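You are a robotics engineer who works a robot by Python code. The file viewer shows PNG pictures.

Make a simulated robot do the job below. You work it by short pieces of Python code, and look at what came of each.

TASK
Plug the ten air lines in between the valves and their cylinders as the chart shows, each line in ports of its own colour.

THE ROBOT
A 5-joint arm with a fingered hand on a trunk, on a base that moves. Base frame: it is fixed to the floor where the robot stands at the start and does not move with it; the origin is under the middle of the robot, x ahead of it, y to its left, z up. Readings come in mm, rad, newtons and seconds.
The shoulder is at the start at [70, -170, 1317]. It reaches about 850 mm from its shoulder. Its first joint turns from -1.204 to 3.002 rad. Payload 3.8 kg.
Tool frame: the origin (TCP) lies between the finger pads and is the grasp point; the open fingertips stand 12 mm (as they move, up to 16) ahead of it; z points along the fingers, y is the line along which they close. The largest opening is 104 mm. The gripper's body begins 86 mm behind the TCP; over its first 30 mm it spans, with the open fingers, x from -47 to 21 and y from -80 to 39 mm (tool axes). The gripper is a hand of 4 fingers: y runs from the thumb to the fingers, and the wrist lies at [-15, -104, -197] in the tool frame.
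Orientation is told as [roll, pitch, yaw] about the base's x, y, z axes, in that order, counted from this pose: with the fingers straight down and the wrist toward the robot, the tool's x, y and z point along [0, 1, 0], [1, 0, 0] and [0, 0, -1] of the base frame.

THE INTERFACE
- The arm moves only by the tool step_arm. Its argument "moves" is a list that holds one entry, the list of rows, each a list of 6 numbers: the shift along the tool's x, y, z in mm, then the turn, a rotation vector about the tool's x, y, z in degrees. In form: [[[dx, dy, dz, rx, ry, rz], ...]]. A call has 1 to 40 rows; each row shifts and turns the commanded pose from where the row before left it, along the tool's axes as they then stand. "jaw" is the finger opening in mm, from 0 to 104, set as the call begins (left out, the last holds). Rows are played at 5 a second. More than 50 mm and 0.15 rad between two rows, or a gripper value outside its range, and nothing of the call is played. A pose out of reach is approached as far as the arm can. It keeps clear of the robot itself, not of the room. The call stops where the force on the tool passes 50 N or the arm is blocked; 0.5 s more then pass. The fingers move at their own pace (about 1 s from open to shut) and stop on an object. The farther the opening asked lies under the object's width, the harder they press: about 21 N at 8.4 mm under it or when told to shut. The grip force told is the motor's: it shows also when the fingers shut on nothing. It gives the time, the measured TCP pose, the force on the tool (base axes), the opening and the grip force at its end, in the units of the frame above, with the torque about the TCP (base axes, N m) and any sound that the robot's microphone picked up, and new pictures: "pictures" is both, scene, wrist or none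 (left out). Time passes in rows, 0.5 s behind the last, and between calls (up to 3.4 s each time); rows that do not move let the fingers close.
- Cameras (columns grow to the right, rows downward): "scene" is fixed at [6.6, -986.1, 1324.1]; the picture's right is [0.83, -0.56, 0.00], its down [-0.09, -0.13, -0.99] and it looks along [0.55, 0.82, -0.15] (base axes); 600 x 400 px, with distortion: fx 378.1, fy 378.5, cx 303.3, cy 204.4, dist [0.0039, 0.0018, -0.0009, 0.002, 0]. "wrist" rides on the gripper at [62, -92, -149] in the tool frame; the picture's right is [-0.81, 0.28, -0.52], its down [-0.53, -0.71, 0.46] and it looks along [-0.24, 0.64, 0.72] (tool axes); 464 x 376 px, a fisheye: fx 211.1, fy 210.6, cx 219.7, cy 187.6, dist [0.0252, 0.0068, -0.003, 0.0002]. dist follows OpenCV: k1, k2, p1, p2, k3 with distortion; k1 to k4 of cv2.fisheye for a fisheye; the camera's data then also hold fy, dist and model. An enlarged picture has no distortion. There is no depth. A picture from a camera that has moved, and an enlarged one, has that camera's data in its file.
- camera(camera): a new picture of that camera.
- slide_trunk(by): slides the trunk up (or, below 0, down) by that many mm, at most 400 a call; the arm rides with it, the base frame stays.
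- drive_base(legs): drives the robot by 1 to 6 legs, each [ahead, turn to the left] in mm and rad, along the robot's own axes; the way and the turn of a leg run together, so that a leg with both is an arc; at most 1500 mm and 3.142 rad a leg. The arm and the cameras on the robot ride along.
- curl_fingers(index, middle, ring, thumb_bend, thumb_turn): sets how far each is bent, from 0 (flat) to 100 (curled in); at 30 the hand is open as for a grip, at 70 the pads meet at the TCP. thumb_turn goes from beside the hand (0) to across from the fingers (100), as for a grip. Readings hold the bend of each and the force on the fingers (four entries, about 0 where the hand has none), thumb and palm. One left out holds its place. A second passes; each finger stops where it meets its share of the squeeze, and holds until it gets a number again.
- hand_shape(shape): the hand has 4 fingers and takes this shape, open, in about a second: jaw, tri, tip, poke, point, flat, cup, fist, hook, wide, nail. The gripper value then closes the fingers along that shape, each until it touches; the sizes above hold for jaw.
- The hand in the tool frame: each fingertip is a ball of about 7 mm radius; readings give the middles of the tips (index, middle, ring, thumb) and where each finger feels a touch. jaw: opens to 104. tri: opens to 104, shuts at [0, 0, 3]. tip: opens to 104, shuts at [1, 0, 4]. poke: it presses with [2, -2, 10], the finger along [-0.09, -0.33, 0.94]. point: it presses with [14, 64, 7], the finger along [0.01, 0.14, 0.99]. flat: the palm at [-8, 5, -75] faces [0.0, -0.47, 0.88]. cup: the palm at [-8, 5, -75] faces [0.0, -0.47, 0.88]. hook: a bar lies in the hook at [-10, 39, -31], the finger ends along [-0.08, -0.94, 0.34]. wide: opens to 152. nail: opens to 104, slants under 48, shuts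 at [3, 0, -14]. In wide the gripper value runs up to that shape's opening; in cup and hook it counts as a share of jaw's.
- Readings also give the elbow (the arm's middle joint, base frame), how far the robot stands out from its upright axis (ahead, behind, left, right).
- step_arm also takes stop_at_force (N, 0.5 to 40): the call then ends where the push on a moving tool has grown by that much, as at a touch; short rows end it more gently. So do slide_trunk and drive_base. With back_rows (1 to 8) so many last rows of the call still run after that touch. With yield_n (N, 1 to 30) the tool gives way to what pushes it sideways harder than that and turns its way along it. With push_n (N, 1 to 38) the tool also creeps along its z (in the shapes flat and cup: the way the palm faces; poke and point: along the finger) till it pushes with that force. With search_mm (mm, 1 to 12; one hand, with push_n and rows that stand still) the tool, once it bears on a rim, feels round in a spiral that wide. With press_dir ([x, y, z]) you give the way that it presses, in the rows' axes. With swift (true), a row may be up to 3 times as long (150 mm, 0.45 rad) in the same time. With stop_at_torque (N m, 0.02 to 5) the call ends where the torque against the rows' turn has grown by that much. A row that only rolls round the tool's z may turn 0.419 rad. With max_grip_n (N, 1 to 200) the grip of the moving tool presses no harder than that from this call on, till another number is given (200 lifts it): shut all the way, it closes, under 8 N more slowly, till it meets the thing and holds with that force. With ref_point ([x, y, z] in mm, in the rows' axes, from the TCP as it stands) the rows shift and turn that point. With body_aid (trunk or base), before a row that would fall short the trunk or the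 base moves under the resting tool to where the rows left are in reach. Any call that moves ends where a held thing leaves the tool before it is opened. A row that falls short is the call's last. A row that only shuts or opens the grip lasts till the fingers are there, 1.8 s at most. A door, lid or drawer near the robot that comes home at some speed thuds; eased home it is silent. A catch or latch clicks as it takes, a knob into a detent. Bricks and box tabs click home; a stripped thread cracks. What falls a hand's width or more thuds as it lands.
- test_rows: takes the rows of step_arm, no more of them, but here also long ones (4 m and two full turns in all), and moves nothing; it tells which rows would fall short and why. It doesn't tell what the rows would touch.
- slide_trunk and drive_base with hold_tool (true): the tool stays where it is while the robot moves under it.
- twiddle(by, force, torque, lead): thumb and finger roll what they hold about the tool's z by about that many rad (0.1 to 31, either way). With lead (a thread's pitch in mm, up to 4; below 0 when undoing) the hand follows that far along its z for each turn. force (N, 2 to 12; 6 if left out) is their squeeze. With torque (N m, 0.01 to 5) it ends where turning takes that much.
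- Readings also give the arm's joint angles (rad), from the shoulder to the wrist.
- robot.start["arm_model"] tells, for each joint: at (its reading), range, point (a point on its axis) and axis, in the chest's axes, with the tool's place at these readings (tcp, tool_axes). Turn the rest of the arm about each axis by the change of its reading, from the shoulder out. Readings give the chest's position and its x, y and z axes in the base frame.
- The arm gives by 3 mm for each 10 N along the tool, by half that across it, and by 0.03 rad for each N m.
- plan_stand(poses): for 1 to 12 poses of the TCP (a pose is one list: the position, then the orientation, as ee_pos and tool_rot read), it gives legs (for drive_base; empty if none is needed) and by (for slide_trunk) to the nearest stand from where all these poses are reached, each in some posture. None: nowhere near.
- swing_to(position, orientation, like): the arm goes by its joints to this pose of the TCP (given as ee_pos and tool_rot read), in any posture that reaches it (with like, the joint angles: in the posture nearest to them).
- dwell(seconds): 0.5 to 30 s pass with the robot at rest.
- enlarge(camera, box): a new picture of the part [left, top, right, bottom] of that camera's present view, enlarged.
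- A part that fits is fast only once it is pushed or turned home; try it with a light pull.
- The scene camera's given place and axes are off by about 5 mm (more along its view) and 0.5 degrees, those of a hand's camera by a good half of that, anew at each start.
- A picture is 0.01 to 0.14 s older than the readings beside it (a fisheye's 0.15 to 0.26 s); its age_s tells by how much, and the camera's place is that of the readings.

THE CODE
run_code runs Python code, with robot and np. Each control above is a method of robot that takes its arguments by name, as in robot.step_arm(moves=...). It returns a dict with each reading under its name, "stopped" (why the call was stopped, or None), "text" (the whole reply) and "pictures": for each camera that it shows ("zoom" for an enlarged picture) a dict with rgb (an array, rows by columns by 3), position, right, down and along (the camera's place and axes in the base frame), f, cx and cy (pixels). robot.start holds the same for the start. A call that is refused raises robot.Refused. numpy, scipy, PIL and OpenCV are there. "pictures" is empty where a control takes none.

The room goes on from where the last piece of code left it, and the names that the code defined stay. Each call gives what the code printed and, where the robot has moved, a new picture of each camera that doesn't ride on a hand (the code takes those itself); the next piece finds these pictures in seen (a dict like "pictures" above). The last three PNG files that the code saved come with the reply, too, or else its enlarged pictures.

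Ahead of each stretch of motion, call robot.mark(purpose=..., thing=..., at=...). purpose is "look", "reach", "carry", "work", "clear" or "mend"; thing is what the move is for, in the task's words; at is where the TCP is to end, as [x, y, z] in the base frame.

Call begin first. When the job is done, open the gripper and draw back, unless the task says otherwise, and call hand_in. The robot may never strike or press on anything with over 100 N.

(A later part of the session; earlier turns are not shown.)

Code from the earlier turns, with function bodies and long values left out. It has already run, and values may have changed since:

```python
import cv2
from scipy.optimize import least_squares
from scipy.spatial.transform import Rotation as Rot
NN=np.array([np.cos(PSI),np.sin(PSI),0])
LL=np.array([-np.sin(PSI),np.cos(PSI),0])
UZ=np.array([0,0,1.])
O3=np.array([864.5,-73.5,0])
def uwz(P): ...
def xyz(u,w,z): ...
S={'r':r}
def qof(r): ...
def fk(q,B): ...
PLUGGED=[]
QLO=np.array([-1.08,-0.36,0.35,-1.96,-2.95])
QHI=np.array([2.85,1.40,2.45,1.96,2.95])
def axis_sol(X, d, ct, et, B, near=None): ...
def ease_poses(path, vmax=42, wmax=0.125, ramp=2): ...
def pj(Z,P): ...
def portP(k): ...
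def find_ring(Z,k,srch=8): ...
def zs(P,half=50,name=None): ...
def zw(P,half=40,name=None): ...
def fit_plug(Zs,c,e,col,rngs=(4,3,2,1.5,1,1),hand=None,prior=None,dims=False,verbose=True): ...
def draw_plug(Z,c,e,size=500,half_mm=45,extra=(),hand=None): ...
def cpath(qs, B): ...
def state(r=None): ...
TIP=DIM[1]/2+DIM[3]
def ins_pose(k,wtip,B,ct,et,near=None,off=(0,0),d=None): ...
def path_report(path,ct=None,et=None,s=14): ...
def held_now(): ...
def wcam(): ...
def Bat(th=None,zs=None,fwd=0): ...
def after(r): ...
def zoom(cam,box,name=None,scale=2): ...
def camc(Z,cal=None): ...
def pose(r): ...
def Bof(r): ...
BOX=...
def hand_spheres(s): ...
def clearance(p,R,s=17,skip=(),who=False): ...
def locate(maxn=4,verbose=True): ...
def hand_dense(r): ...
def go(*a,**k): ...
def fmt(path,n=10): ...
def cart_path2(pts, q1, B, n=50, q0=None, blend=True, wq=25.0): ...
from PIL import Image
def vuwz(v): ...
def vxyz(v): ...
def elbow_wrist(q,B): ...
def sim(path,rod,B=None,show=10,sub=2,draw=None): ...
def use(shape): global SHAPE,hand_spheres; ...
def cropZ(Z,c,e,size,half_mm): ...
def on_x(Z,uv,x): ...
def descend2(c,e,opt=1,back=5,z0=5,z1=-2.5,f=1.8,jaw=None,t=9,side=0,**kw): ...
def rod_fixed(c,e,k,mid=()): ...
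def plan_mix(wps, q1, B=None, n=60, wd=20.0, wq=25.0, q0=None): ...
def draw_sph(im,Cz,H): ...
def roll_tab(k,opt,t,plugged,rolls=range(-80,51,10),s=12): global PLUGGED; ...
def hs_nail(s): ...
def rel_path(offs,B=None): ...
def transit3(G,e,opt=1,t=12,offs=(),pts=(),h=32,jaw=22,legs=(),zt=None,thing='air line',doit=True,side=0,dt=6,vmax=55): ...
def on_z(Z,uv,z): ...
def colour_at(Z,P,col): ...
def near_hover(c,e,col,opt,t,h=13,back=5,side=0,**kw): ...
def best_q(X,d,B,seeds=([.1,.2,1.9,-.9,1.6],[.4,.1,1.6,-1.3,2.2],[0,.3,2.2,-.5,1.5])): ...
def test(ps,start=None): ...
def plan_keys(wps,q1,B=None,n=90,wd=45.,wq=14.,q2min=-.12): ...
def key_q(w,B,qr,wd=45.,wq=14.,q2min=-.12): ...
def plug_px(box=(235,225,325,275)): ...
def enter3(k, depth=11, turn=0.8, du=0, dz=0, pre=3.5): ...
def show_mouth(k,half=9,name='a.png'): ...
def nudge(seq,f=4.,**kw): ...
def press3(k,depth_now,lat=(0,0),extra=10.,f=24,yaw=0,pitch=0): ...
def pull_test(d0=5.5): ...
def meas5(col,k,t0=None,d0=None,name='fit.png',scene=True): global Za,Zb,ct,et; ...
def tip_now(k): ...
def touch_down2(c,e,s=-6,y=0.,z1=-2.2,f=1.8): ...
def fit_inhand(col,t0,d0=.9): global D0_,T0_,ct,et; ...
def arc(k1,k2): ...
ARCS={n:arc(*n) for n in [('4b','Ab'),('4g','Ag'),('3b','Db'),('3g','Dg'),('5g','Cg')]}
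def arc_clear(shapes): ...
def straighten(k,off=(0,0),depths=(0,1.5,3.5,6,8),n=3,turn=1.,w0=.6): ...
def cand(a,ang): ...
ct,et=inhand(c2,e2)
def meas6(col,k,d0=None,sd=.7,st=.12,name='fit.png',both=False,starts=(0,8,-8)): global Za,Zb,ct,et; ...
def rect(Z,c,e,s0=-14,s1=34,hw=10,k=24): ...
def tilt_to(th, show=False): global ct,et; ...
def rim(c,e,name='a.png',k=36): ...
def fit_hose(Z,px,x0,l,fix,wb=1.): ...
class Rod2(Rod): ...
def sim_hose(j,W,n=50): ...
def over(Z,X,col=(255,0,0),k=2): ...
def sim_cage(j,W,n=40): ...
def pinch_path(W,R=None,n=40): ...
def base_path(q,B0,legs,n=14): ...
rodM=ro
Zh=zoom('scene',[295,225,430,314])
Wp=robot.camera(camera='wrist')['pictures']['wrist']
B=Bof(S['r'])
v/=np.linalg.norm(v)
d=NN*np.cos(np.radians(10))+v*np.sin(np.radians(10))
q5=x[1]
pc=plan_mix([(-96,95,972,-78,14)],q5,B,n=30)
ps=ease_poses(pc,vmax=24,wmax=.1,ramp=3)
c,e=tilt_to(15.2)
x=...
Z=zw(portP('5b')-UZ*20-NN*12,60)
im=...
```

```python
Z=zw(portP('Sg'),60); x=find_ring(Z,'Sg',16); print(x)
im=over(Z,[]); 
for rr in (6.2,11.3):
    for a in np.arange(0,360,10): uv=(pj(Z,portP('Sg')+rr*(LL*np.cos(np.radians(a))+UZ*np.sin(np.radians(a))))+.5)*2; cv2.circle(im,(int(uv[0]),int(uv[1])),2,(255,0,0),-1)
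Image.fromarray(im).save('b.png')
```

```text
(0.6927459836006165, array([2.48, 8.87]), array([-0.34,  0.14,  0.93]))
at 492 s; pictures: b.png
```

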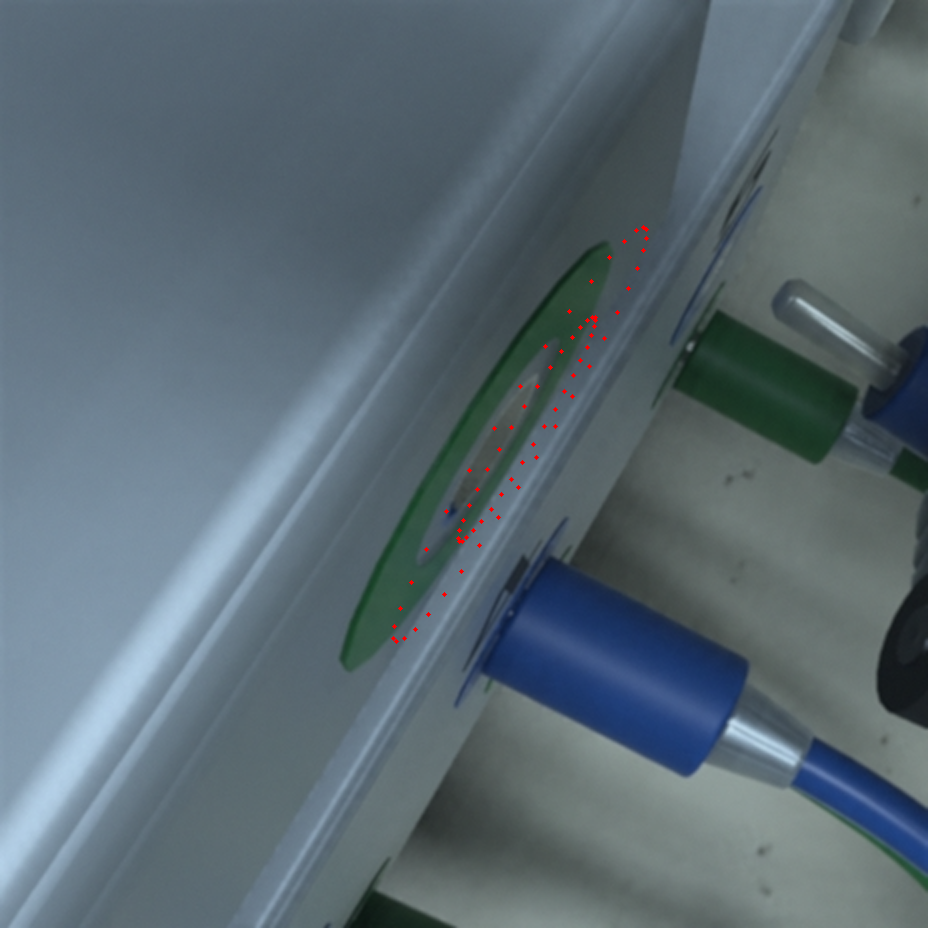

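```python
ends={'Sg':[(607,242),(346,668)],'5b':[(761,187),(673,343)],'4b':[(567,519),(457,706)],'5g':[(724,283),(654,408)]}
o0,M0=camc(Z); an=np.radians(np.arange(0,360,1.))
def ring_res(x):
    Rr=Rot.from_rotvec(x[3:6]).as_matrix(); out=[]
    for k,(a,b) in ends.items():
        a=np.array(a,float);b=np.array(b,float); dd=(a-b)/np.linalg.norm(a-b); P_=portP(k)-NN*x[7]+x[6]*(np.outer(np.cos(an),LL)+np.outer(np.sin(an),UZ))
        uv=(pj(Z,o0+(P_-o0-x[:3])@Rr)+.5)*2; s_=uv@dd; wgt=np.exp((s_-s_.max())/.3); A_=(uv*wgt[:,None]).sum(0)/wgt.sum(); wgt=np.exp((s_.min()-s_)/.3); B_=(uv*wgt[:,None]).sum(0)/wgt.sum(); out+=list(A_-a)+list(B_-b)
    return np.r_[np.array(out)/1.5,x[:3]/2.5,x[3:6]/.003,(x[6]-11.6)/.4,(x[7]-.2)/.1]
s_=least_squares(ring_res,np.r_[np.zeros(6),11.6,.2],x_scale=[1,1,1,.003,.003,.003,1,1]); x=s_.x
print(vuwz(x[:3]),x[3:6]*1000,x[6:],np.round(s_.fun[:16]*1.5,1)); C_=np.linalg.inv(s_.jac.T@s_.jac); print(np.sqrt(np.diag(C_))[:3])
c,e=held_now(); T=c+e*TIP; Tn=o0+x[:3]+Rot.from_rotvec(x[3:6]).as_matrix()@(T-o0); print(uwz(Tn)-[-92,0,953.5])
```

```text
[-1.93  1.24 -1.55] [ 1.06 -0.06 -0.95] [11.16  0.2 ] [-0.   0.8  0.2 -1.2  1.1 -1.1 -1.1  1.2  0.   0.7 -0.6  1.5  1.3 -1.6 -0.8 -0.4]
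[0.16 0.09 0.48]
[-0.94  8.59 -0.89]
at 492 s; pictures: none, as the robot has not moved
```

```python
r=S['r']; k0=r['corr']; r['corr']=S['corr']=np.r_[k0[:3]+x[:3],(Rot.from_rotvec(x[3:6])*Rot.from_rotvec(k0[3:])).as_rotvec()]; print(tip_now('5b'))
ps=enter3('5b',turn=-.35); print([np.round(clearance(p_,R_,10)[0]) for p_,R_ in ps])
robot.mark(purpose='work',thing='blue plug into valve 5',at=[float(v) for v in ps[-1][0]])
r=go(ps,stop_at_force=4.); state(); locate(); print(tip_now('5b')); _=show_mouth('5b',half=13)
```

```text
(array([-1.02,  8.59, -0.91]), array([-0.05, -0.98,  0.18]))
   end q [ 0.66  0.38  1.1  -1.58  1.59] clr [16. 90. 11.] (1, 1, 7) hand tilt 12.4
[np.float64(23.0), np.float64(21.0), np.float64(18.0), np.float64(16.0), np.float64(19.0), np.float64(21.0), np.float64(19.0), np.float64(16.0)]
t 494.2 stop: stopped in row 8: the force on the tool changed by as much as was asked; the commanded pose now lies on the row's line, as far along as the tool got uwz [-88.91  29.37 940.46] F(u,w,z) [ 1.5   1.75 -0.1 ] w 7.8 gf 15.3 q [ 0.65  0.39  1.12 -1.59  1.6 ] zs 1352.0 {}
   err(u,w,z) [ 0.39  3.74 -0.82] deg [-0.25 -0.12 -0.35] 8 rows
   tips [3.1, 9.9, -13.6] [3.2, -12.0, -14.7] ff [13.4, 0.0, 0.0, 0.0, 13.9, 0.1] bend [74.0, 100.0, 100.0, 50.0, 100.0] touch [[1.2, 5.7, -11.4], None, None, [2.4, -7.8, -12.6]] T [-0.01, -0.02, 0.03]
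   locate [] corr(u,w,z) [-0.65 -0.94  1.45] res None read- [0.9 0.1 0.1] fk- [ 0.1 -0.7  1.4]
(array([-2.85, -6.91,  9.76]), array([-0.07, -0.97,  0.25]))
at 494 s; pictures: scene, a.png
```

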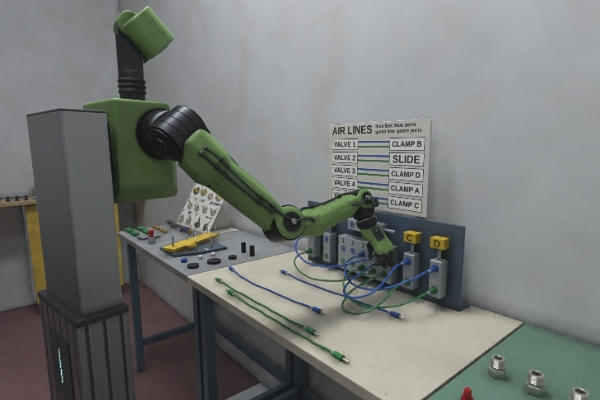

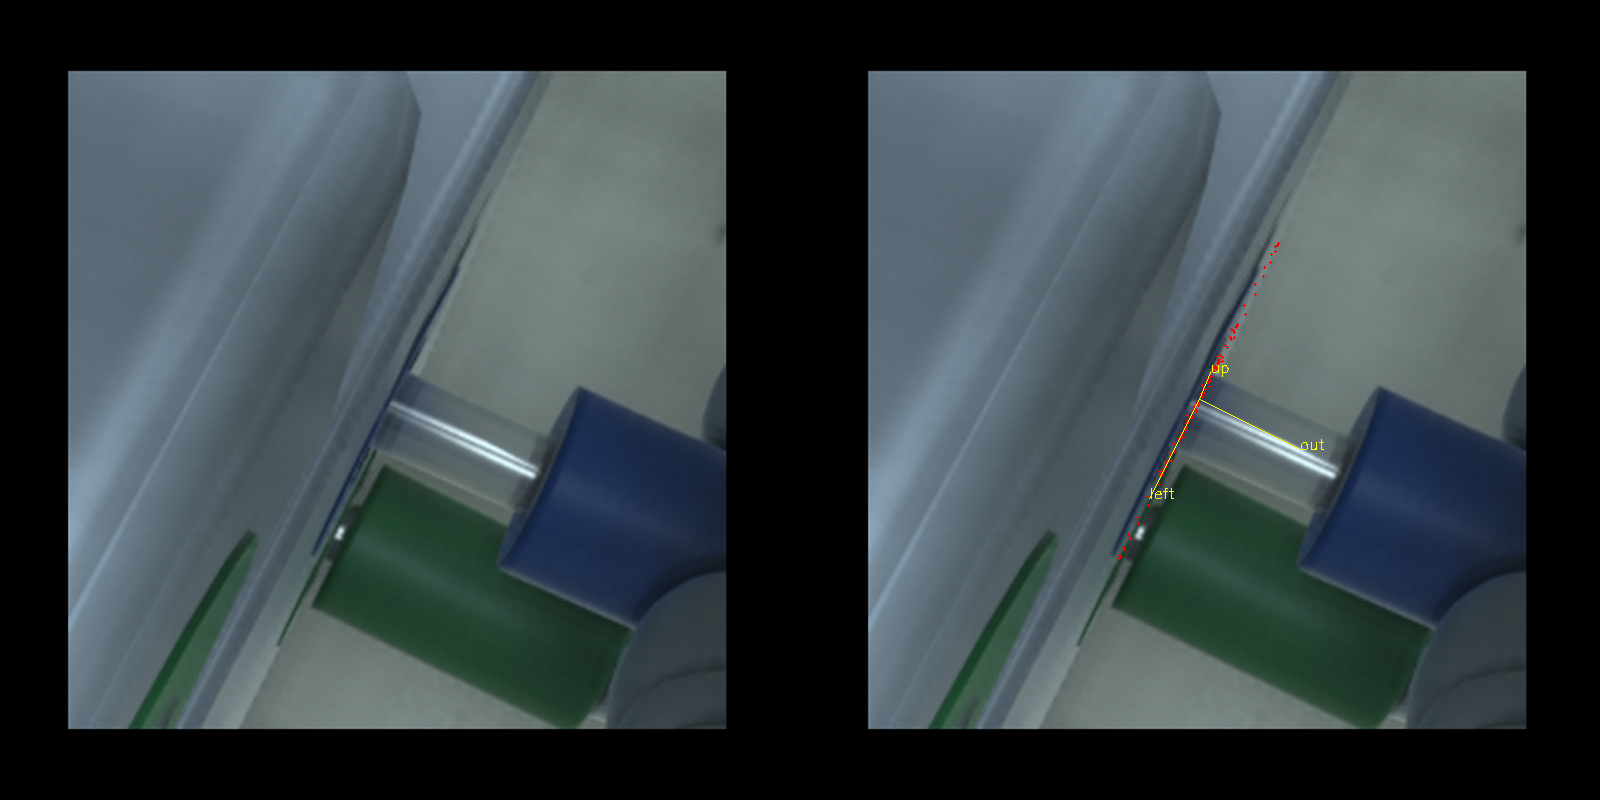

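```python
r=press3('5b',6.4,lat=(1.2,.8),extra=9.5,pitch=2)
```

```text
end q [ 0.7   0.38  1.03 -1.5   1.59] clr [ 5. 92. 11.] (1, 1, 7) hand tilt 14.7
t 495.7 stop: None uwz [-87.78  14.95 941.48] F(u,w,z) [-1.07 15.91 -1.7 ] w 6.7 gf 21.1 q [ 0.69  0.38  1.04 -1.51  1.6 ] zs 1350.8 {'heard': 'snap'}
   err(u,w,z) [ 0.39  8.41 -1.33] deg [-0.05  0.43 -0.32] 6 rows
   tips [3.8, 9.8, -13.0] [1.8, -11.5, -14.7] ff [20.4, 0.1, 0.0, 0.1, 18.3, 0.0] bend [74.0, 100.0, 100.0, 50.0, 100.0] touch [[2.0, 6.0, -10.7], None, None, [-0.1, -8.3, -12.4]] T [0.02, -0.11, -0.09]
snap
at 496 s; pictures: scene
```

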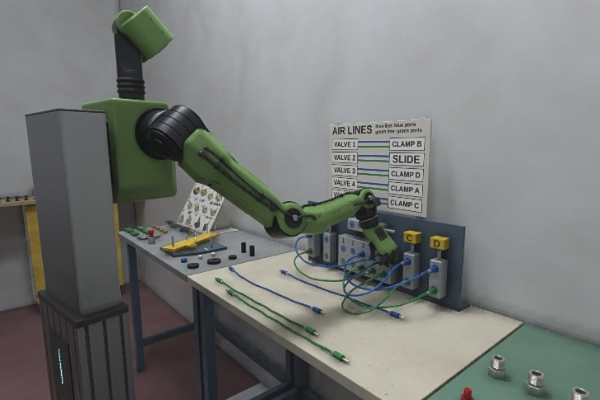

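```python
r=pull_test(4.5); _=show_mouth('5b',half=13)
Z=zw(portP('5g'),22); Image.fromarray(over(Z,[])).save('b.png'); print(uwz(camc(wcam())[0]))
```

```text
t 496.8 stop: None uwz [-87.64  16.11 942.06] F(u,w,z) [ 0.71 -4.5  -0.7 ] w 6.1 gf 20.3 q [ 0.65  0.38  1.11 -1.54  1.6 ] zs 1350.4 {}
   err(u,w,z) [  0.65 -11.32   1.15] deg [ 0.12 -0.52  0.65] 3 rows
   tips [3.8, 9.8, -13.0] [2.9, -13.9, -15.3] ff [15.2, 0.1, 0.0, 0.1, 16.4, 0.0] bend [74.0, 100.0, 100.0, 50.0, 100.0] touch [[3.5, 6.2, -9.8], None, None, [3.3, -7.6, -11.9]] T [0.0, 0.08, 0.05]
   locate [] corr(u,w,z) [-0.46 -0.75  1.01] res None read- [0.5 0.3 0.2] fk- [ 0.3 -0.7  0.8]
[ -47.09   -1.61 1128.17]
at 497 s; pictures: scene, a.png, b.png
```

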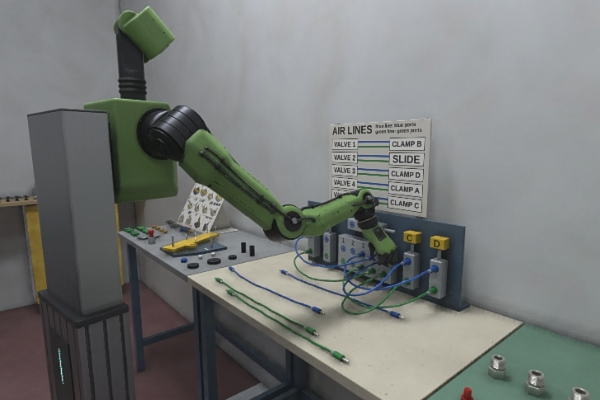

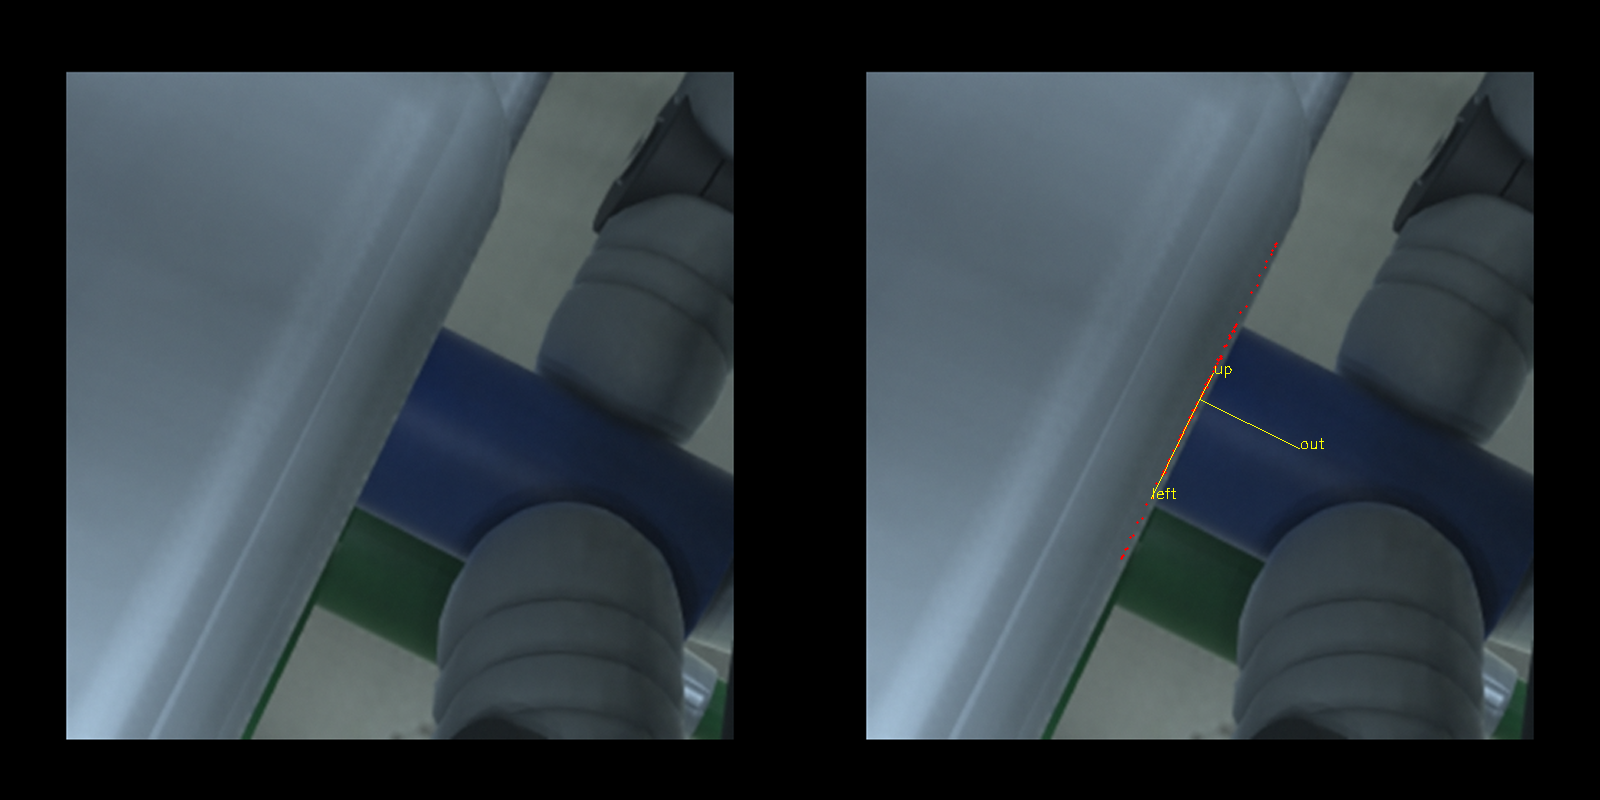

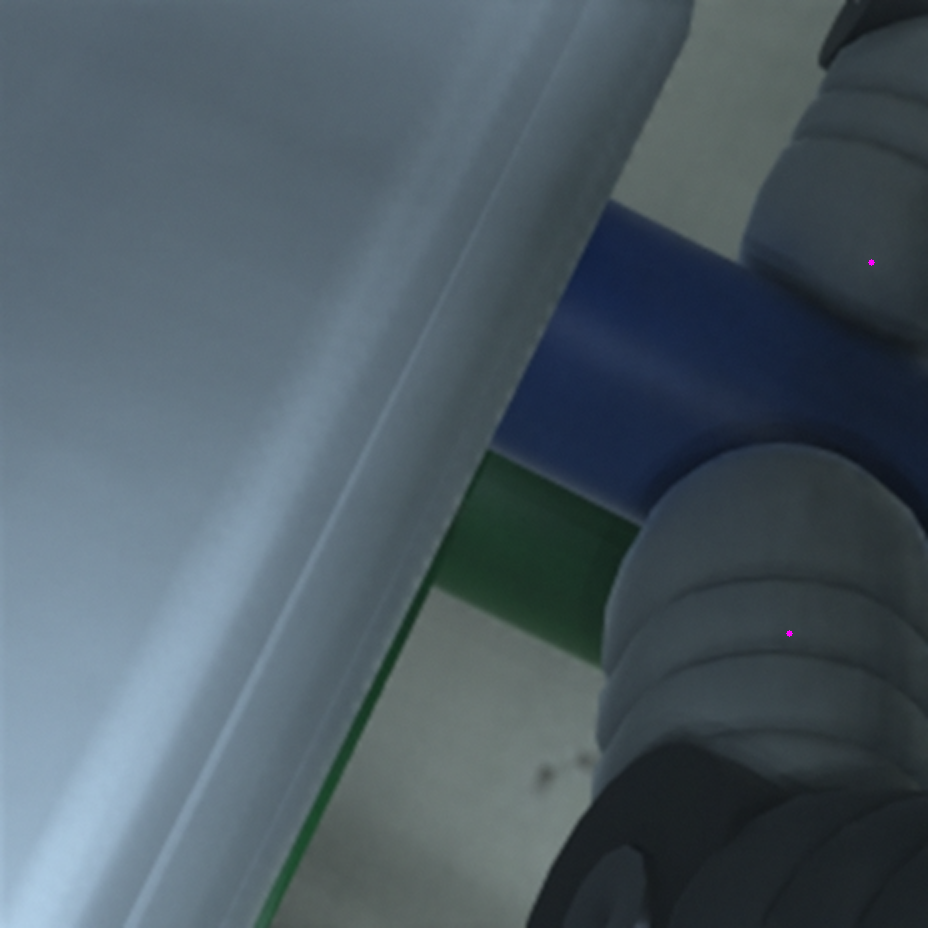

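```python
PLUGGED.append('5b')
print(np.round(hand_spheres(0),0).astype(int).tolist()); print(BOX)
Z=zoom('scene',[352,262,396,291]); Image.fromarray(over(Z,[])).save('a.png')
```

```text
[[3, 5, -14, 7], [4, 23, -15, 8], [4, 31, -26, 7], [5, 39, -36, 8], [8, 34, -58, 10], [12, 29, -80, 11], [3, -7, -15, 8], [3, -29, -21, 9], [3, -36, -38, 10], [3, -44, -55, 12], [3, -45, -80, 18], [-9, -4, -47, 7], [-11, 4, -31, 8], [-12, 19, -32, 8], [-14, 32, -33, 9], [-25, -7, -55, 7], [-27, 1, -39, 8], [-30, 15, -39, 8], [-33, 28, -39, 9], [-35, 29, -60, 10], [-36, 28, -85, 11], [-30, 0, -92, 17], [-30, -30, -105, 17], [5, 0, -92, 17], [-13, -40, -112, 34], [-15, -70, -152, 36], [-15, -104, -197, 48], [65, -100, -158, 20], [38, -92, -160, 14]]
[(-120, 120, 882, 1004, 0), (-72, 72, 1026, 1068, 0), (-125, -70, 1041, 1054, -12), (-330, 330, 800, 1420, -37), (250, 290, 885, 995, 0), (160, 200, 885, 995, 0), (-200, -160, 885, 995, 0), (-290, -250, 885, 995, 0), (245, 295, 1025, 1062, 0), (155, 205, 1025, 1062, 0), (-205, -155, 1025, 1062, 0), (-295, -245, 1025, 1062, 0), (263, 277, 990, 1030, -12), (173, 187, 990, 1030, -12), (-187, -173, 990, 1030, -12), (-277, -263, 990, 1030, -12)]
at 497 s; pictures: a.png
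```

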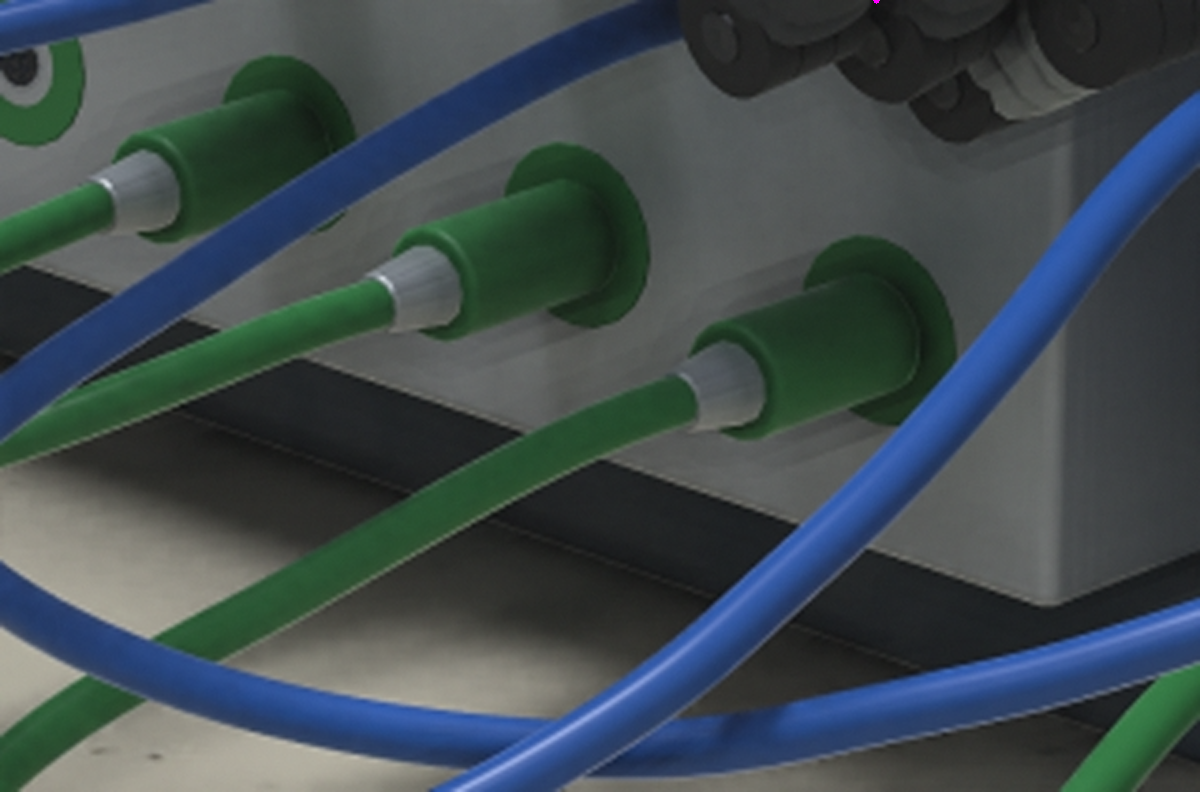

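```python
def seat(k,show=False):
    P_=portP(k); c0=P_-NN*13.2; Z=zs(c0,16)
    def pr(c,e): d=c-c0; d=d-NN*(d@NN); return np.r_[d/.25,np.cross(e,NN)/.01]
    c1,e1=fit_plug([Z],c0,NN,k[1],hand=hand_dense(S['r']),prior=pr,rngs=(2,1.5,1,1),verbose=False); return round(float((P_-c1)@NN-12.8),2),draw_plug(Z,c1,e1,size=300,half_mm=28)
out=[seat(k) for k in PLUGGED]; print({k:o[0] for k,o in zip(PLUGGED,out)})
Image.fromarray(np.vstack([np.hstack([o[1] for o in out[i:i+4]]) for i in (0,4,8)])).save('a.png')
```

```text
{'Dg': 0.46, 'Cg': -0.12, '5g': 1.15, '4g': 0.56, 'Ag': -1.0, '3g': -0.42, '3b': -0.6, 'Db': 0.53, '4b': 0.49, 'Ab': -1.22, 'Cb': 0.01, '5b': 0.4}
at 497 s; pictures: a.png
```

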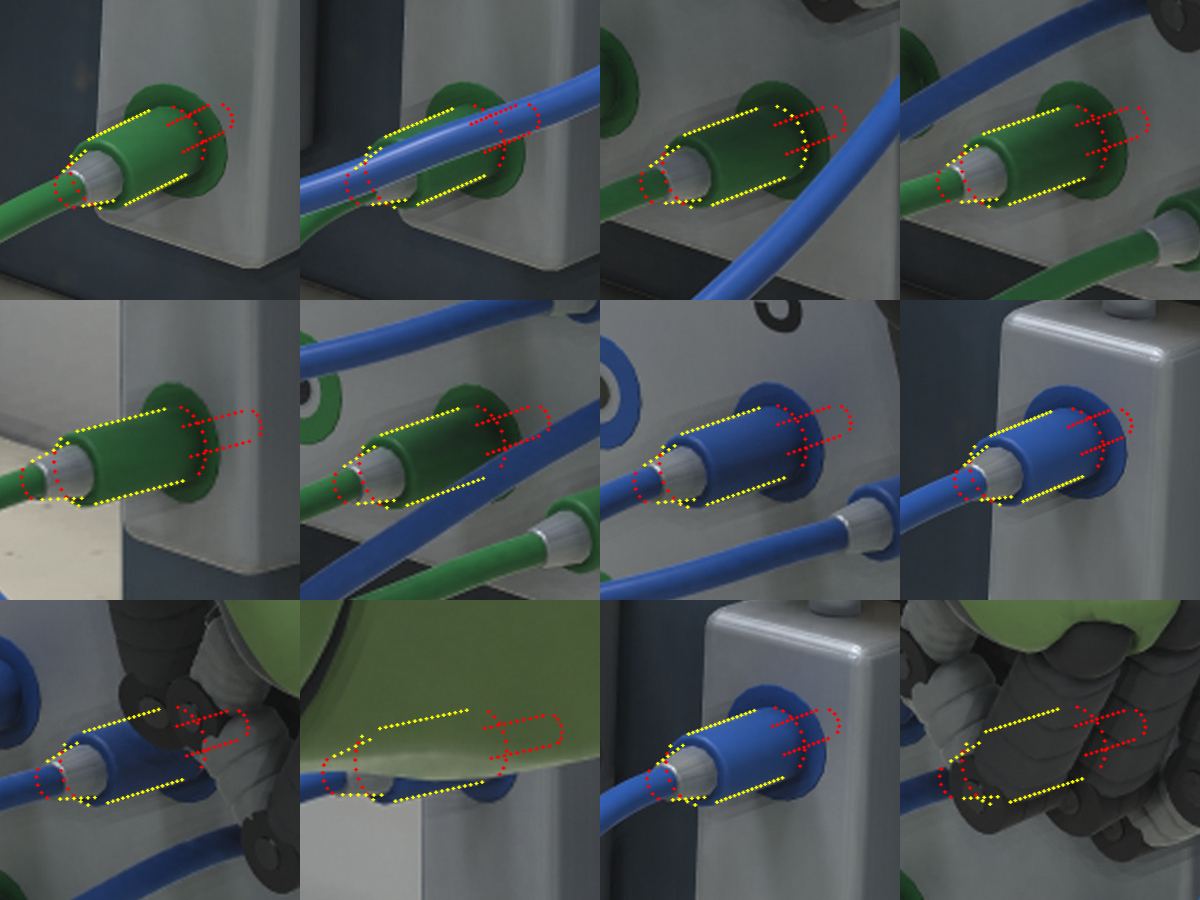

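```python
ARCS[('5b','Cb')]=arc('5b','Cb')
def hs_point(s=0):
    H=hs_nail(0).copy(); H[:10]=[(14,63,0,7),(14,60,-20,7.5),(13,56,-33,7.5),(13,51,-45,8),(12,40,-63,9.5),(12,29,-80,11),(10,0,-30,9),(8,-25,-26,10),(5,-38,-42,11),(3,-42,-58,12)]; return H
def arm_sph(q,B):
    J=elbow_wrist(q,B); return [(J[2]+(J[3]-J[2])*f,52) for f in np.linspace(0,1,5)]
def hose_clear(p,R,H):
    C=np.array([uwz(x) for x in p+H[:,:3]@R.T]); out={}
    for n,x in ARCS.items():
        xa=np.concatenate([x[:-1]+(x[1:]-x[:-1])*f for f in (0,.33,.67)]); D=np.linalg.norm(C[:,None]-xa[None],axis=2)-H[:,3:4]-3; i,j=np.unravel_index(D.argmin(),D.shape); out[n[0]+n[1]]=(int(D.min()),int(i),int(xa[j][1]))
    return out
B=Bof(S['r']); FT=np.array([14,63,0.]); hand_spheres=hs_point
for phi in (0,10,20):
    for ro_ in (10,20,30):
        zd=vxyz(np.array([np.tan(np.radians(ro_)),-np.tan(np.radians(phi)),-1])); zd/=np.linalg.norm(zd)
        for s_ in axis_sol(xyz(-103.7,33,907),zd,FT,np.array([0,0,1.]),B):
            y_=vuwz(s_[3][:,1]); print(phi,ro_,s_[1],'y az',int(np.degrees(np.arctan2(y_[1],y_[0]))),np.round(clearance(s_[2],s_[3],0,skip=('5g',))),{k:v for k,v in hose_clear(s_[2],s_[3],hs_point()).items() if v[0]<8})
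use('nail')
```

```text
0 20 [ 0.59  0.34  1.23 -1.68  1.34] y az -164 [26. 70.  3.] {'4bAb': (-1, 7, 60), '5gCg': (2, 0, 29), '5bCb': (-5, 14, 66)}
at 497 s; pictures: none, as the robot has not moved
```

```python
def search_press(B,X,N=60,seed=0):
    rg=np.random.default_rng(seed); out=[]; H=hs_point(); xa={n:np.concatenate([x[:-1]+(x[1:]-x[:-1])*f for f in (0,.5)]) for n,x in ARCS.items()}; XA=np.concatenate(list(xa.values()))
    def cost(q):
        p,R=fk(q,B); C=p+H[:,:3]@R.T; d=C-O3; U=np.c_[d@LL,-d@NN,C[:,2]]; hc=(np.linalg.norm(U[1:,None]-XA[None],axis=2).min(1)-H[1:,3]-3); cl=clearance(p,R,0,skip=('5g',))
        return np.r_[(p+R@FT-X)*3,np.minimum(hc-8,0)*.5,min(cl[0]-14,0),min(cl[1]-12,0),min(cl[2]-8,0),(q-qof(S['r']))*1.5]
    for i in range(N):
        q0=np.clip(qof(S['r'])+rg.normal(size=5)*[.3,.3,.3,.4,.7]*(i>0),QLO+.06,QHI-.06); s_=least_squares(cost,q0,bounds=(QLO+.05,QHI-.05),max_nfev=40); out.append((s_.cost,s_.x))
    out.sort(key=lambda x:x[0]); return out
hand_spheres=hs_point
for z in (1350,1410):
    B=Bat(zs=z); o_=search_press(B,xyz(-103.7,33,907),N=8); last=None
    for cst,q in o_[:5]:
        if last is not None and abs(q-last).max()<.05: continue
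        last=q; p_,R_=fk(q,B); print(z,round(cst,1),q,'x,y,z',np.round([vuwz(R_[:,i]) for i in range(3)],2).tolist(),np.round(clearance(p_,R_,0,skip=('5g',))),{k:v for k,v in hose_clear(p_,R_,hs_point()).items() if v[0]<10})
use('nail')
```

```text
1350 8.5 [ 0.38  0.42  1.46 -1.34 -0.69] x,y,z [[0.59, 0.54, -0.59], [0.39, -0.84, -0.38], [-0.71, -0.01, -0.71]] [25. 66.  7.] {'5gCg': (2, 0, 37), '5bCb': (5, 3, 42)}
1350 22.2 [ 0.3   0.34  1.53 -1.29  2.43] x,y,z [[-0.58, -0.58, 0.57], [-0.77, 0.15, -0.62], [0.28, -0.8, -0.53]] [26. 63.  7.] {'4bAb': (0, 16, 77), '5gCg': (2, 0, 37), '5bCb': (0, 20, 123)}
1350 38.6 [ 0.42  0.33  1.43 -1.49  2.  ] x,y,z [[-0.28, -0.85, 0.45], [-0.9, 0.06, -0.44], [0.34, -0.52, -0.78]] [26. 68.  5.] {'4bAb': (0, 6, 48), '5gCg': (2, 0, 37), '5bCb': (-5, 19, 101)}
1350 44.2 [ 0.79  0.34  0.91 -1.75  1.03] x,y,z [[0.43, -0.89, -0.14], [-0.84, -0.33, -0.43], [0.34, 0.3, -0.89]] [11. 70.  3.] {'4bAb': (4, 7, 60), '5gCg': (3, 0, 37), '5bCb': (-3, 13, 60)}
1410 18.7 [ 0.14  0.41  1.41 -0.88  0.85] x,y,z [[0.85, -0.5, 0.17], [-0.52, -0.85, 0.11], [0.09, -0.18, -0.98]] [26. 63. 10.] {'3bDb': (3, 8, 144), '5gCg': (2, 0, 29), '5bCb': (1, 3, 49)}
1410 34.4 [ 0.39  0.31  1.27 -1.29  1.97] x,y,z [[-0.23, -0.87, 0.44], [-0.9, 0.02, -0.44], [0.37, -0.5, -0.78]] [26. 68.  7.] {'4bAb': (1, 6, 48), '5gCg': (2, 0, 37), '5bCb': (-5, 19, 101)}
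1410 37.7 [ 0.81  0.32  0.67 -1.53  1.04] x,y,z [[0.43, -0.89, -0.13], [-0.83, -0.33, -0.45], [0.36, 0.3, -0.88]] [11. 70.  4.] {'4bAb': (5, 7, 60), '5gCg': (3, 0, 37), '5bCb': (-3, 13, 60)}
at 497 s; pictures: none, as the robot has not moved
```

```python
def ik_dir(X,tp,zd,B,q0,ax_=np.array([0,0,1.])):
    def res(q): p,R=fk(q,B); return np.r_[p+R@tp-X,(R@ax_-zd)*150]
    s_=least_squares(res,np.clip(q0,QLO+.03,QHI-.03),bounds=(QLO+.02,QHI-.02)); return s_.x,s_.cost
hand_spheres=hs_point
for th in (None,0):
  B=Bat(th=th)
  for phi in (0,10,20):
    for ro_ in (15,25,35,45):
        zd=vxyz(np.array([np.tan(np.radians(ro_)),-np.tan(np.radians(phi)),-1])); zd/=np.linalg.norm(zd)
        q,cst=ik_dir(xyz(-103.7,33,907),FT,zd,B,qof(S['r'])); p_,R_=fk(q,B); y_=vuwz(R_[:,1])
        if cst<1: print(th,phi,ro_,q,'y az',int(np.degrees(np.arctan2(y_[1],y_[0]))),np.round(clearance(p_,R_,0,skip=('5g',))),{k:v for k,v in hose_clear(p_,R_,hs_point()).items() if v[0]<8})
use('nail')
```

```text
None 0 15 [ 0.46  0.36  1.39 -1.58  1.16] y az -150 [26. 70.  2.] {'4bAb': (-8, 7, 77), '5gCg': (2, 0, 29), '5bCb': (-7, 13, 78)}
None 0 25 [ 0.83  0.31  0.84 -1.73  1.57] y az 174 [-15.  70.  -1.] {'4bAb': (3, 6, 29), '5gCg': (2, 0, 29), '5bCb': (-8, 14, 60)}
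None 10 15 [ 0.31  0.38  1.53 -1.41  1.24] y az -147 [26. 70.  8.] {'4bAb': (0, 7, 87), '3bDb': (7, 8, 105), '5gCg': (2, 0, 29), '5bCb': (-9, 16, 106)}
None 10 25 [ 1.03  0.3   0.45 -1.62  1.93] y az 151 [-40.  70.  -1.] {'4bAb': (4, 12, 37), '5gCg': (2, 0, 29), '5bCb': (-1, 14, 49)}
0 0 15 [ 0.52  0.11  1.32 -1.34  0.61] y az -128 [26. 70.  6.] {'5gCg': (2, 0, 29), '5bCb': (-1, 6, 84)}
0 0 25 [ 0.65  0.09  1.17 -1.48  0.93] y az -145 [26. 70.  9.] {'4bAb': (6, 7, 77), '5gCg': (2, 0, 29), '5bCb': (-5, 12, 84)}
0 0 35 [ 1.07  0.07  0.43 -1.49  1.39] y az -179 [ 1. 69. 10.] {'5gCg': (2, 0, 29), '5bCb': (-4, 14, 60)}
0 10 15 [ 0.4   0.11  1.41 -1.15  0.68] y az -129 [26. 70. 11.] {'5gCg': (2, 0, 29), '5bCb': (0, 6, 95)}
0 10 25 [ 0.52  0.09  1.32 -1.35  1.  ] y az -145 [26. 69. 13.] {'4bAb': (4, 7, 82), '5gCg': (2, 0, 29), '5bCb': (-6, 12, 89)}
0 10 35 [ 1.1   0.06  0.37 -1.45  1.63] y az 168 [-5. 68.  9.] {'5gCg': (2, 0, 29), '5bCb': (-10, 14, 60)}
0 20 15 [ 0.3   0.12  1.44 -0.9   0.71] y az -129 [26. 59. 17.] {'3bDb': (-1, 9, 144), '5gCg': (2, 0, 29), '5bCb': (0, 11, 112)}
0 20 25 [ 0.4   0.1   1.41 -1.15  1.04] y az -144 [26. 65. 18.] {'5gCg': (2, 0, 29), '5bCb': (-2, 11, 101)}
at 497 s; pictures: none, as the robot has not moved
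```

```python
B=Bof(S['r']); zdp=vxyz(np.array([np.tan(np.radians(17)),-np.tan(np.radians(10)),-1])); zdp/=np.linalg.norm(zdp)
qh,_=ik_dir(xyz(-120,72,1005),FT,zdp,B,np.array([0.31,0.38,1.53,-1.41,1.24])); print(qh,uwz(fk(qh,B)[0]))
qr=rel_path([(-3,4,19),(-4,18,45)]); pth=cpath(qr,B); path_report(pth,s=21)
pth2=cart_path2([],qh,B,q0=qr[-1],blend=False); path_report(pth2,s=21); fmt(pth2,4)
ps=[pose(S['r'])]+ease_poses(pth+pth2[1:],vmax=24,wmax=.1,ramp=2); print(len(ps),test(ps))
robot.mark(purpose='clear',thing='blue plug in valve 5',at=[float(v) for v in ps[-1][0]])
r=go(ps,jaw=21,max_grip_n=200)
robot.mark(purpose='reach',thing='green plug in valve 5',at=[float(v) for v in fk(ik_dir(xyz(-104,45,907),FT,zdp,B,qh)[0],B)[0]])
r=after(robot.hand_shape(shape='point')); hand_spheres=hs_point; locate(); print(S['r']['fingertips'],S['r']['bend'])
Zh=zoom('scene',[325,215,430,284]); im=over(Zh,[]); p_,R_=pose(S['r'])
for h in hs_point(): uv=(pj(Zh,p_+R_@h[:3])+.5)*2; cv2.circle(im,(int(uv[0]),int(uv[1])),int(h[3]*4.1),(255,0,0),1)
Image.fromarray(im).save('a.png')
Wp=robot.camera(camera='wrist')['pictures']['wrist']; Image.fromarray(Wp['rgb']).resize((928,752),Image.BICUBIC).save('b.png')
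```

```text
[ 0.48  0.42  1.7  -1.94  1.48] [ -61.7    97.36 1016.16]
min clr wall 7 table 91 plugs 2
min clr wall 25 table 137 plugs 34
    [[-96, 34, 1001], [-89, 50, 1008], [-81, 65, 1015], [-73, 81, 1022], [-65, 96, 1029], [-65, 97, 1030]]
9 every row is in reach
fingertips at the last pose, as now bent (base frame): [[781.0, -151.0, 1027.0], [759.0, -156.0, 1071.0], [742.0, -160.0, 1074.0], [773.0, -130.0, 1034.0]]
t 500.7 stop: None uwz [ -62.71  101.72 1013.15] F(u,w,z) [0.47 0.65 0.5 ] w 20.9 gf 0.1 q [ 0.47  0.42  1.7  -1.94  1.48] zs 1350.2 {}
   err(u,w,z) [-1.    4.36 -3.  ] deg [ 0.03 -0.   -0.29] 9 rows
t 502.3 stop: None uwz [ -62.86  101.87 1012.99] F(u,w,z) [ 0.07 -0.31  0.7 ] w 0.1 gf 0.0 q [ 0.47  0.42  1.7  -1.94  1.48] zs 1350.2 {}
   B [148.53, 57.64, 0.272, 1347.669]
   locate ['Sg', 'Sb', '2b', '1b'] corr(u,w,z) [-0.75 -0.92  1.23] res 0.07 read- [ 2.3  1.1 -0.1] fk- [1.9 1.2 1.3]
[[14.6, 63.4, -1.2], [-9.6, -7.9, -52.3], [-24.4, -10.8, -60.1], [18.1, 34.2, -27.8]] [28.0, 96.0, 98.0, 100.0, 59.0]
at 502 s; pictures: scene, a.png, b.png
```

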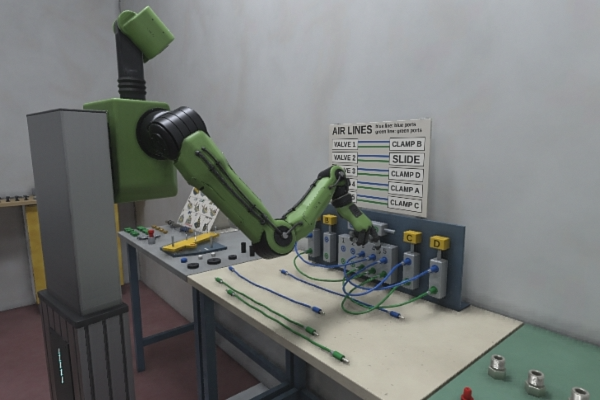

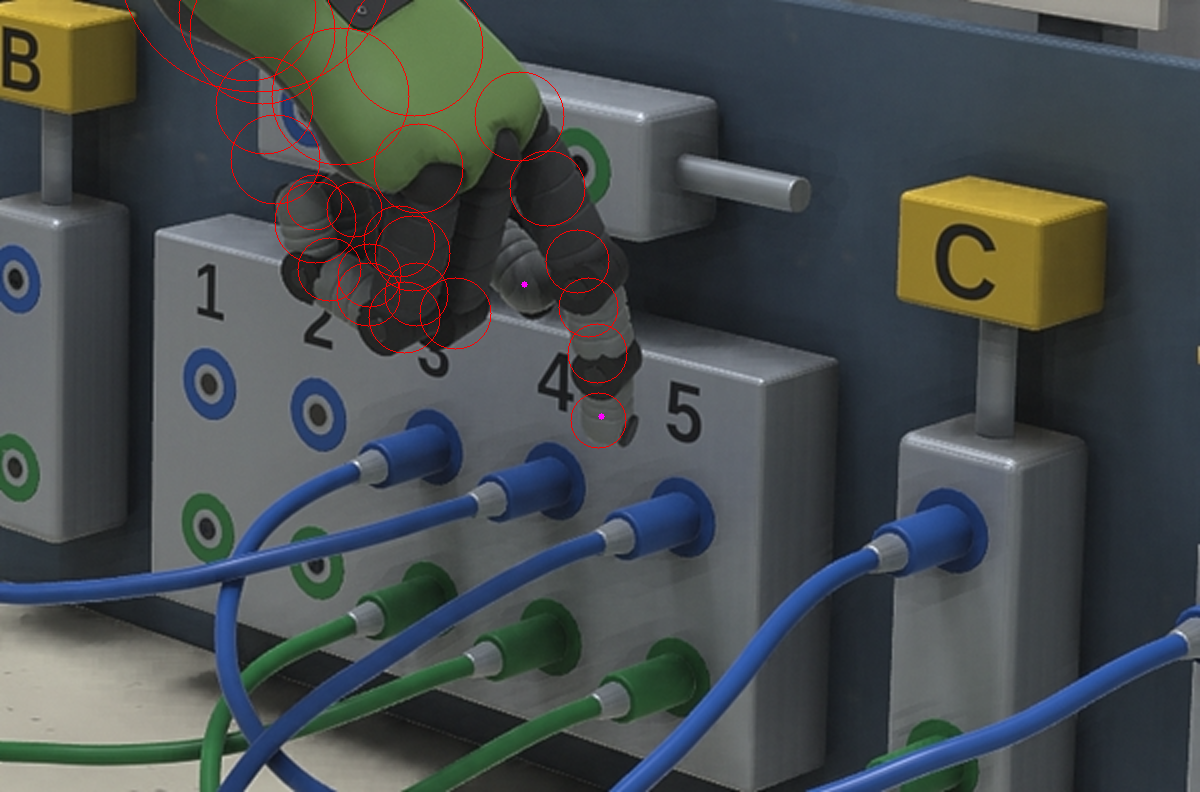

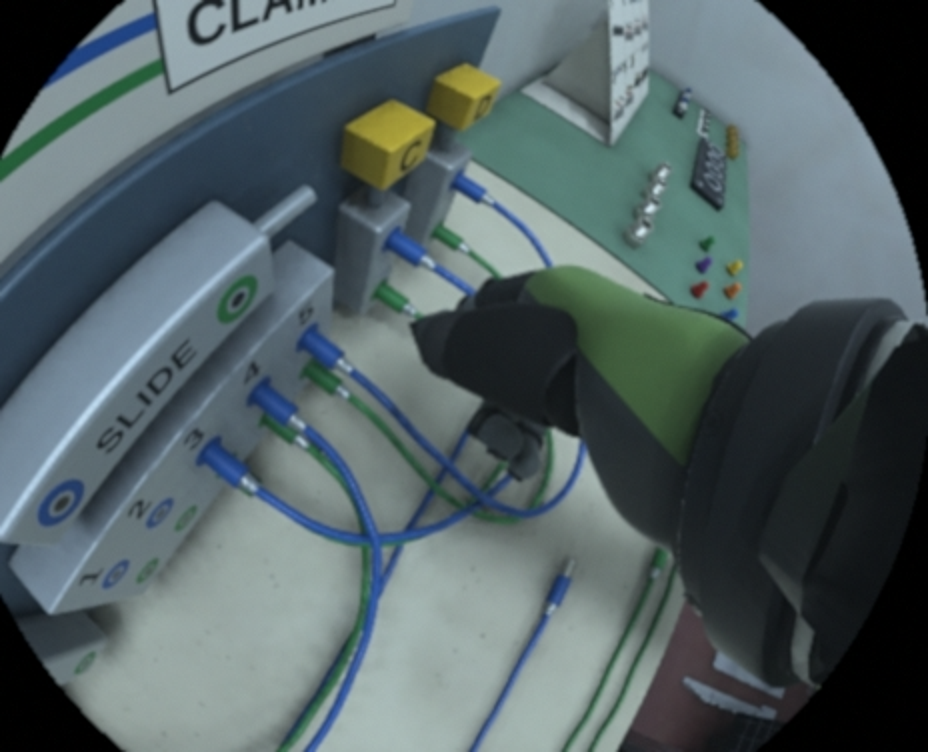

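```python
r=after(robot.curl_fingers(thumb_turn=0,thumb_bend=20)); locate(); print(S['r']['fingertips'],S['r']['bend'])
Zh=zoom('scene',[325,215,430,284]); im=over(Zh,[]); Image.fromarray(im).save('a.png')
Wp=robot.camera(camera='wrist')['pictures']['wrist']; Image.fromarray(Wp['rgb']).resize((928,752),Image.BICUBIC).save('b.png')
```

```text
t 503.6 stop: None uwz [ -62.85  101.73 1012.98] F(u,w,z) [0.25 0.48 0.1 ] w 109.0 gf 0.1 q [ 0.47  0.42  1.7  -1.94  1.48] zs 1350.1 {}
   B [148.669, 57.666, 0.272, 1347.658]
   locate ['Sg', 'Sb', '2b', '1b'] corr(u,w,z) [-0.74 -0.77  1.19] res 0.06 read- [ 2.5  1.1 -0. ] fk- [1.9 1.2 1.3]
[[13.6, 62.8, -0.6], [-8.9, -7.4, -57.2], [-25.0, -8.3, -63.0], [59.9, -51.2, -10.9]] [28.0, 100.0, 100.0, 33.0, 61.0]
at 504 s; pictures: scene, a.png, b.png
```

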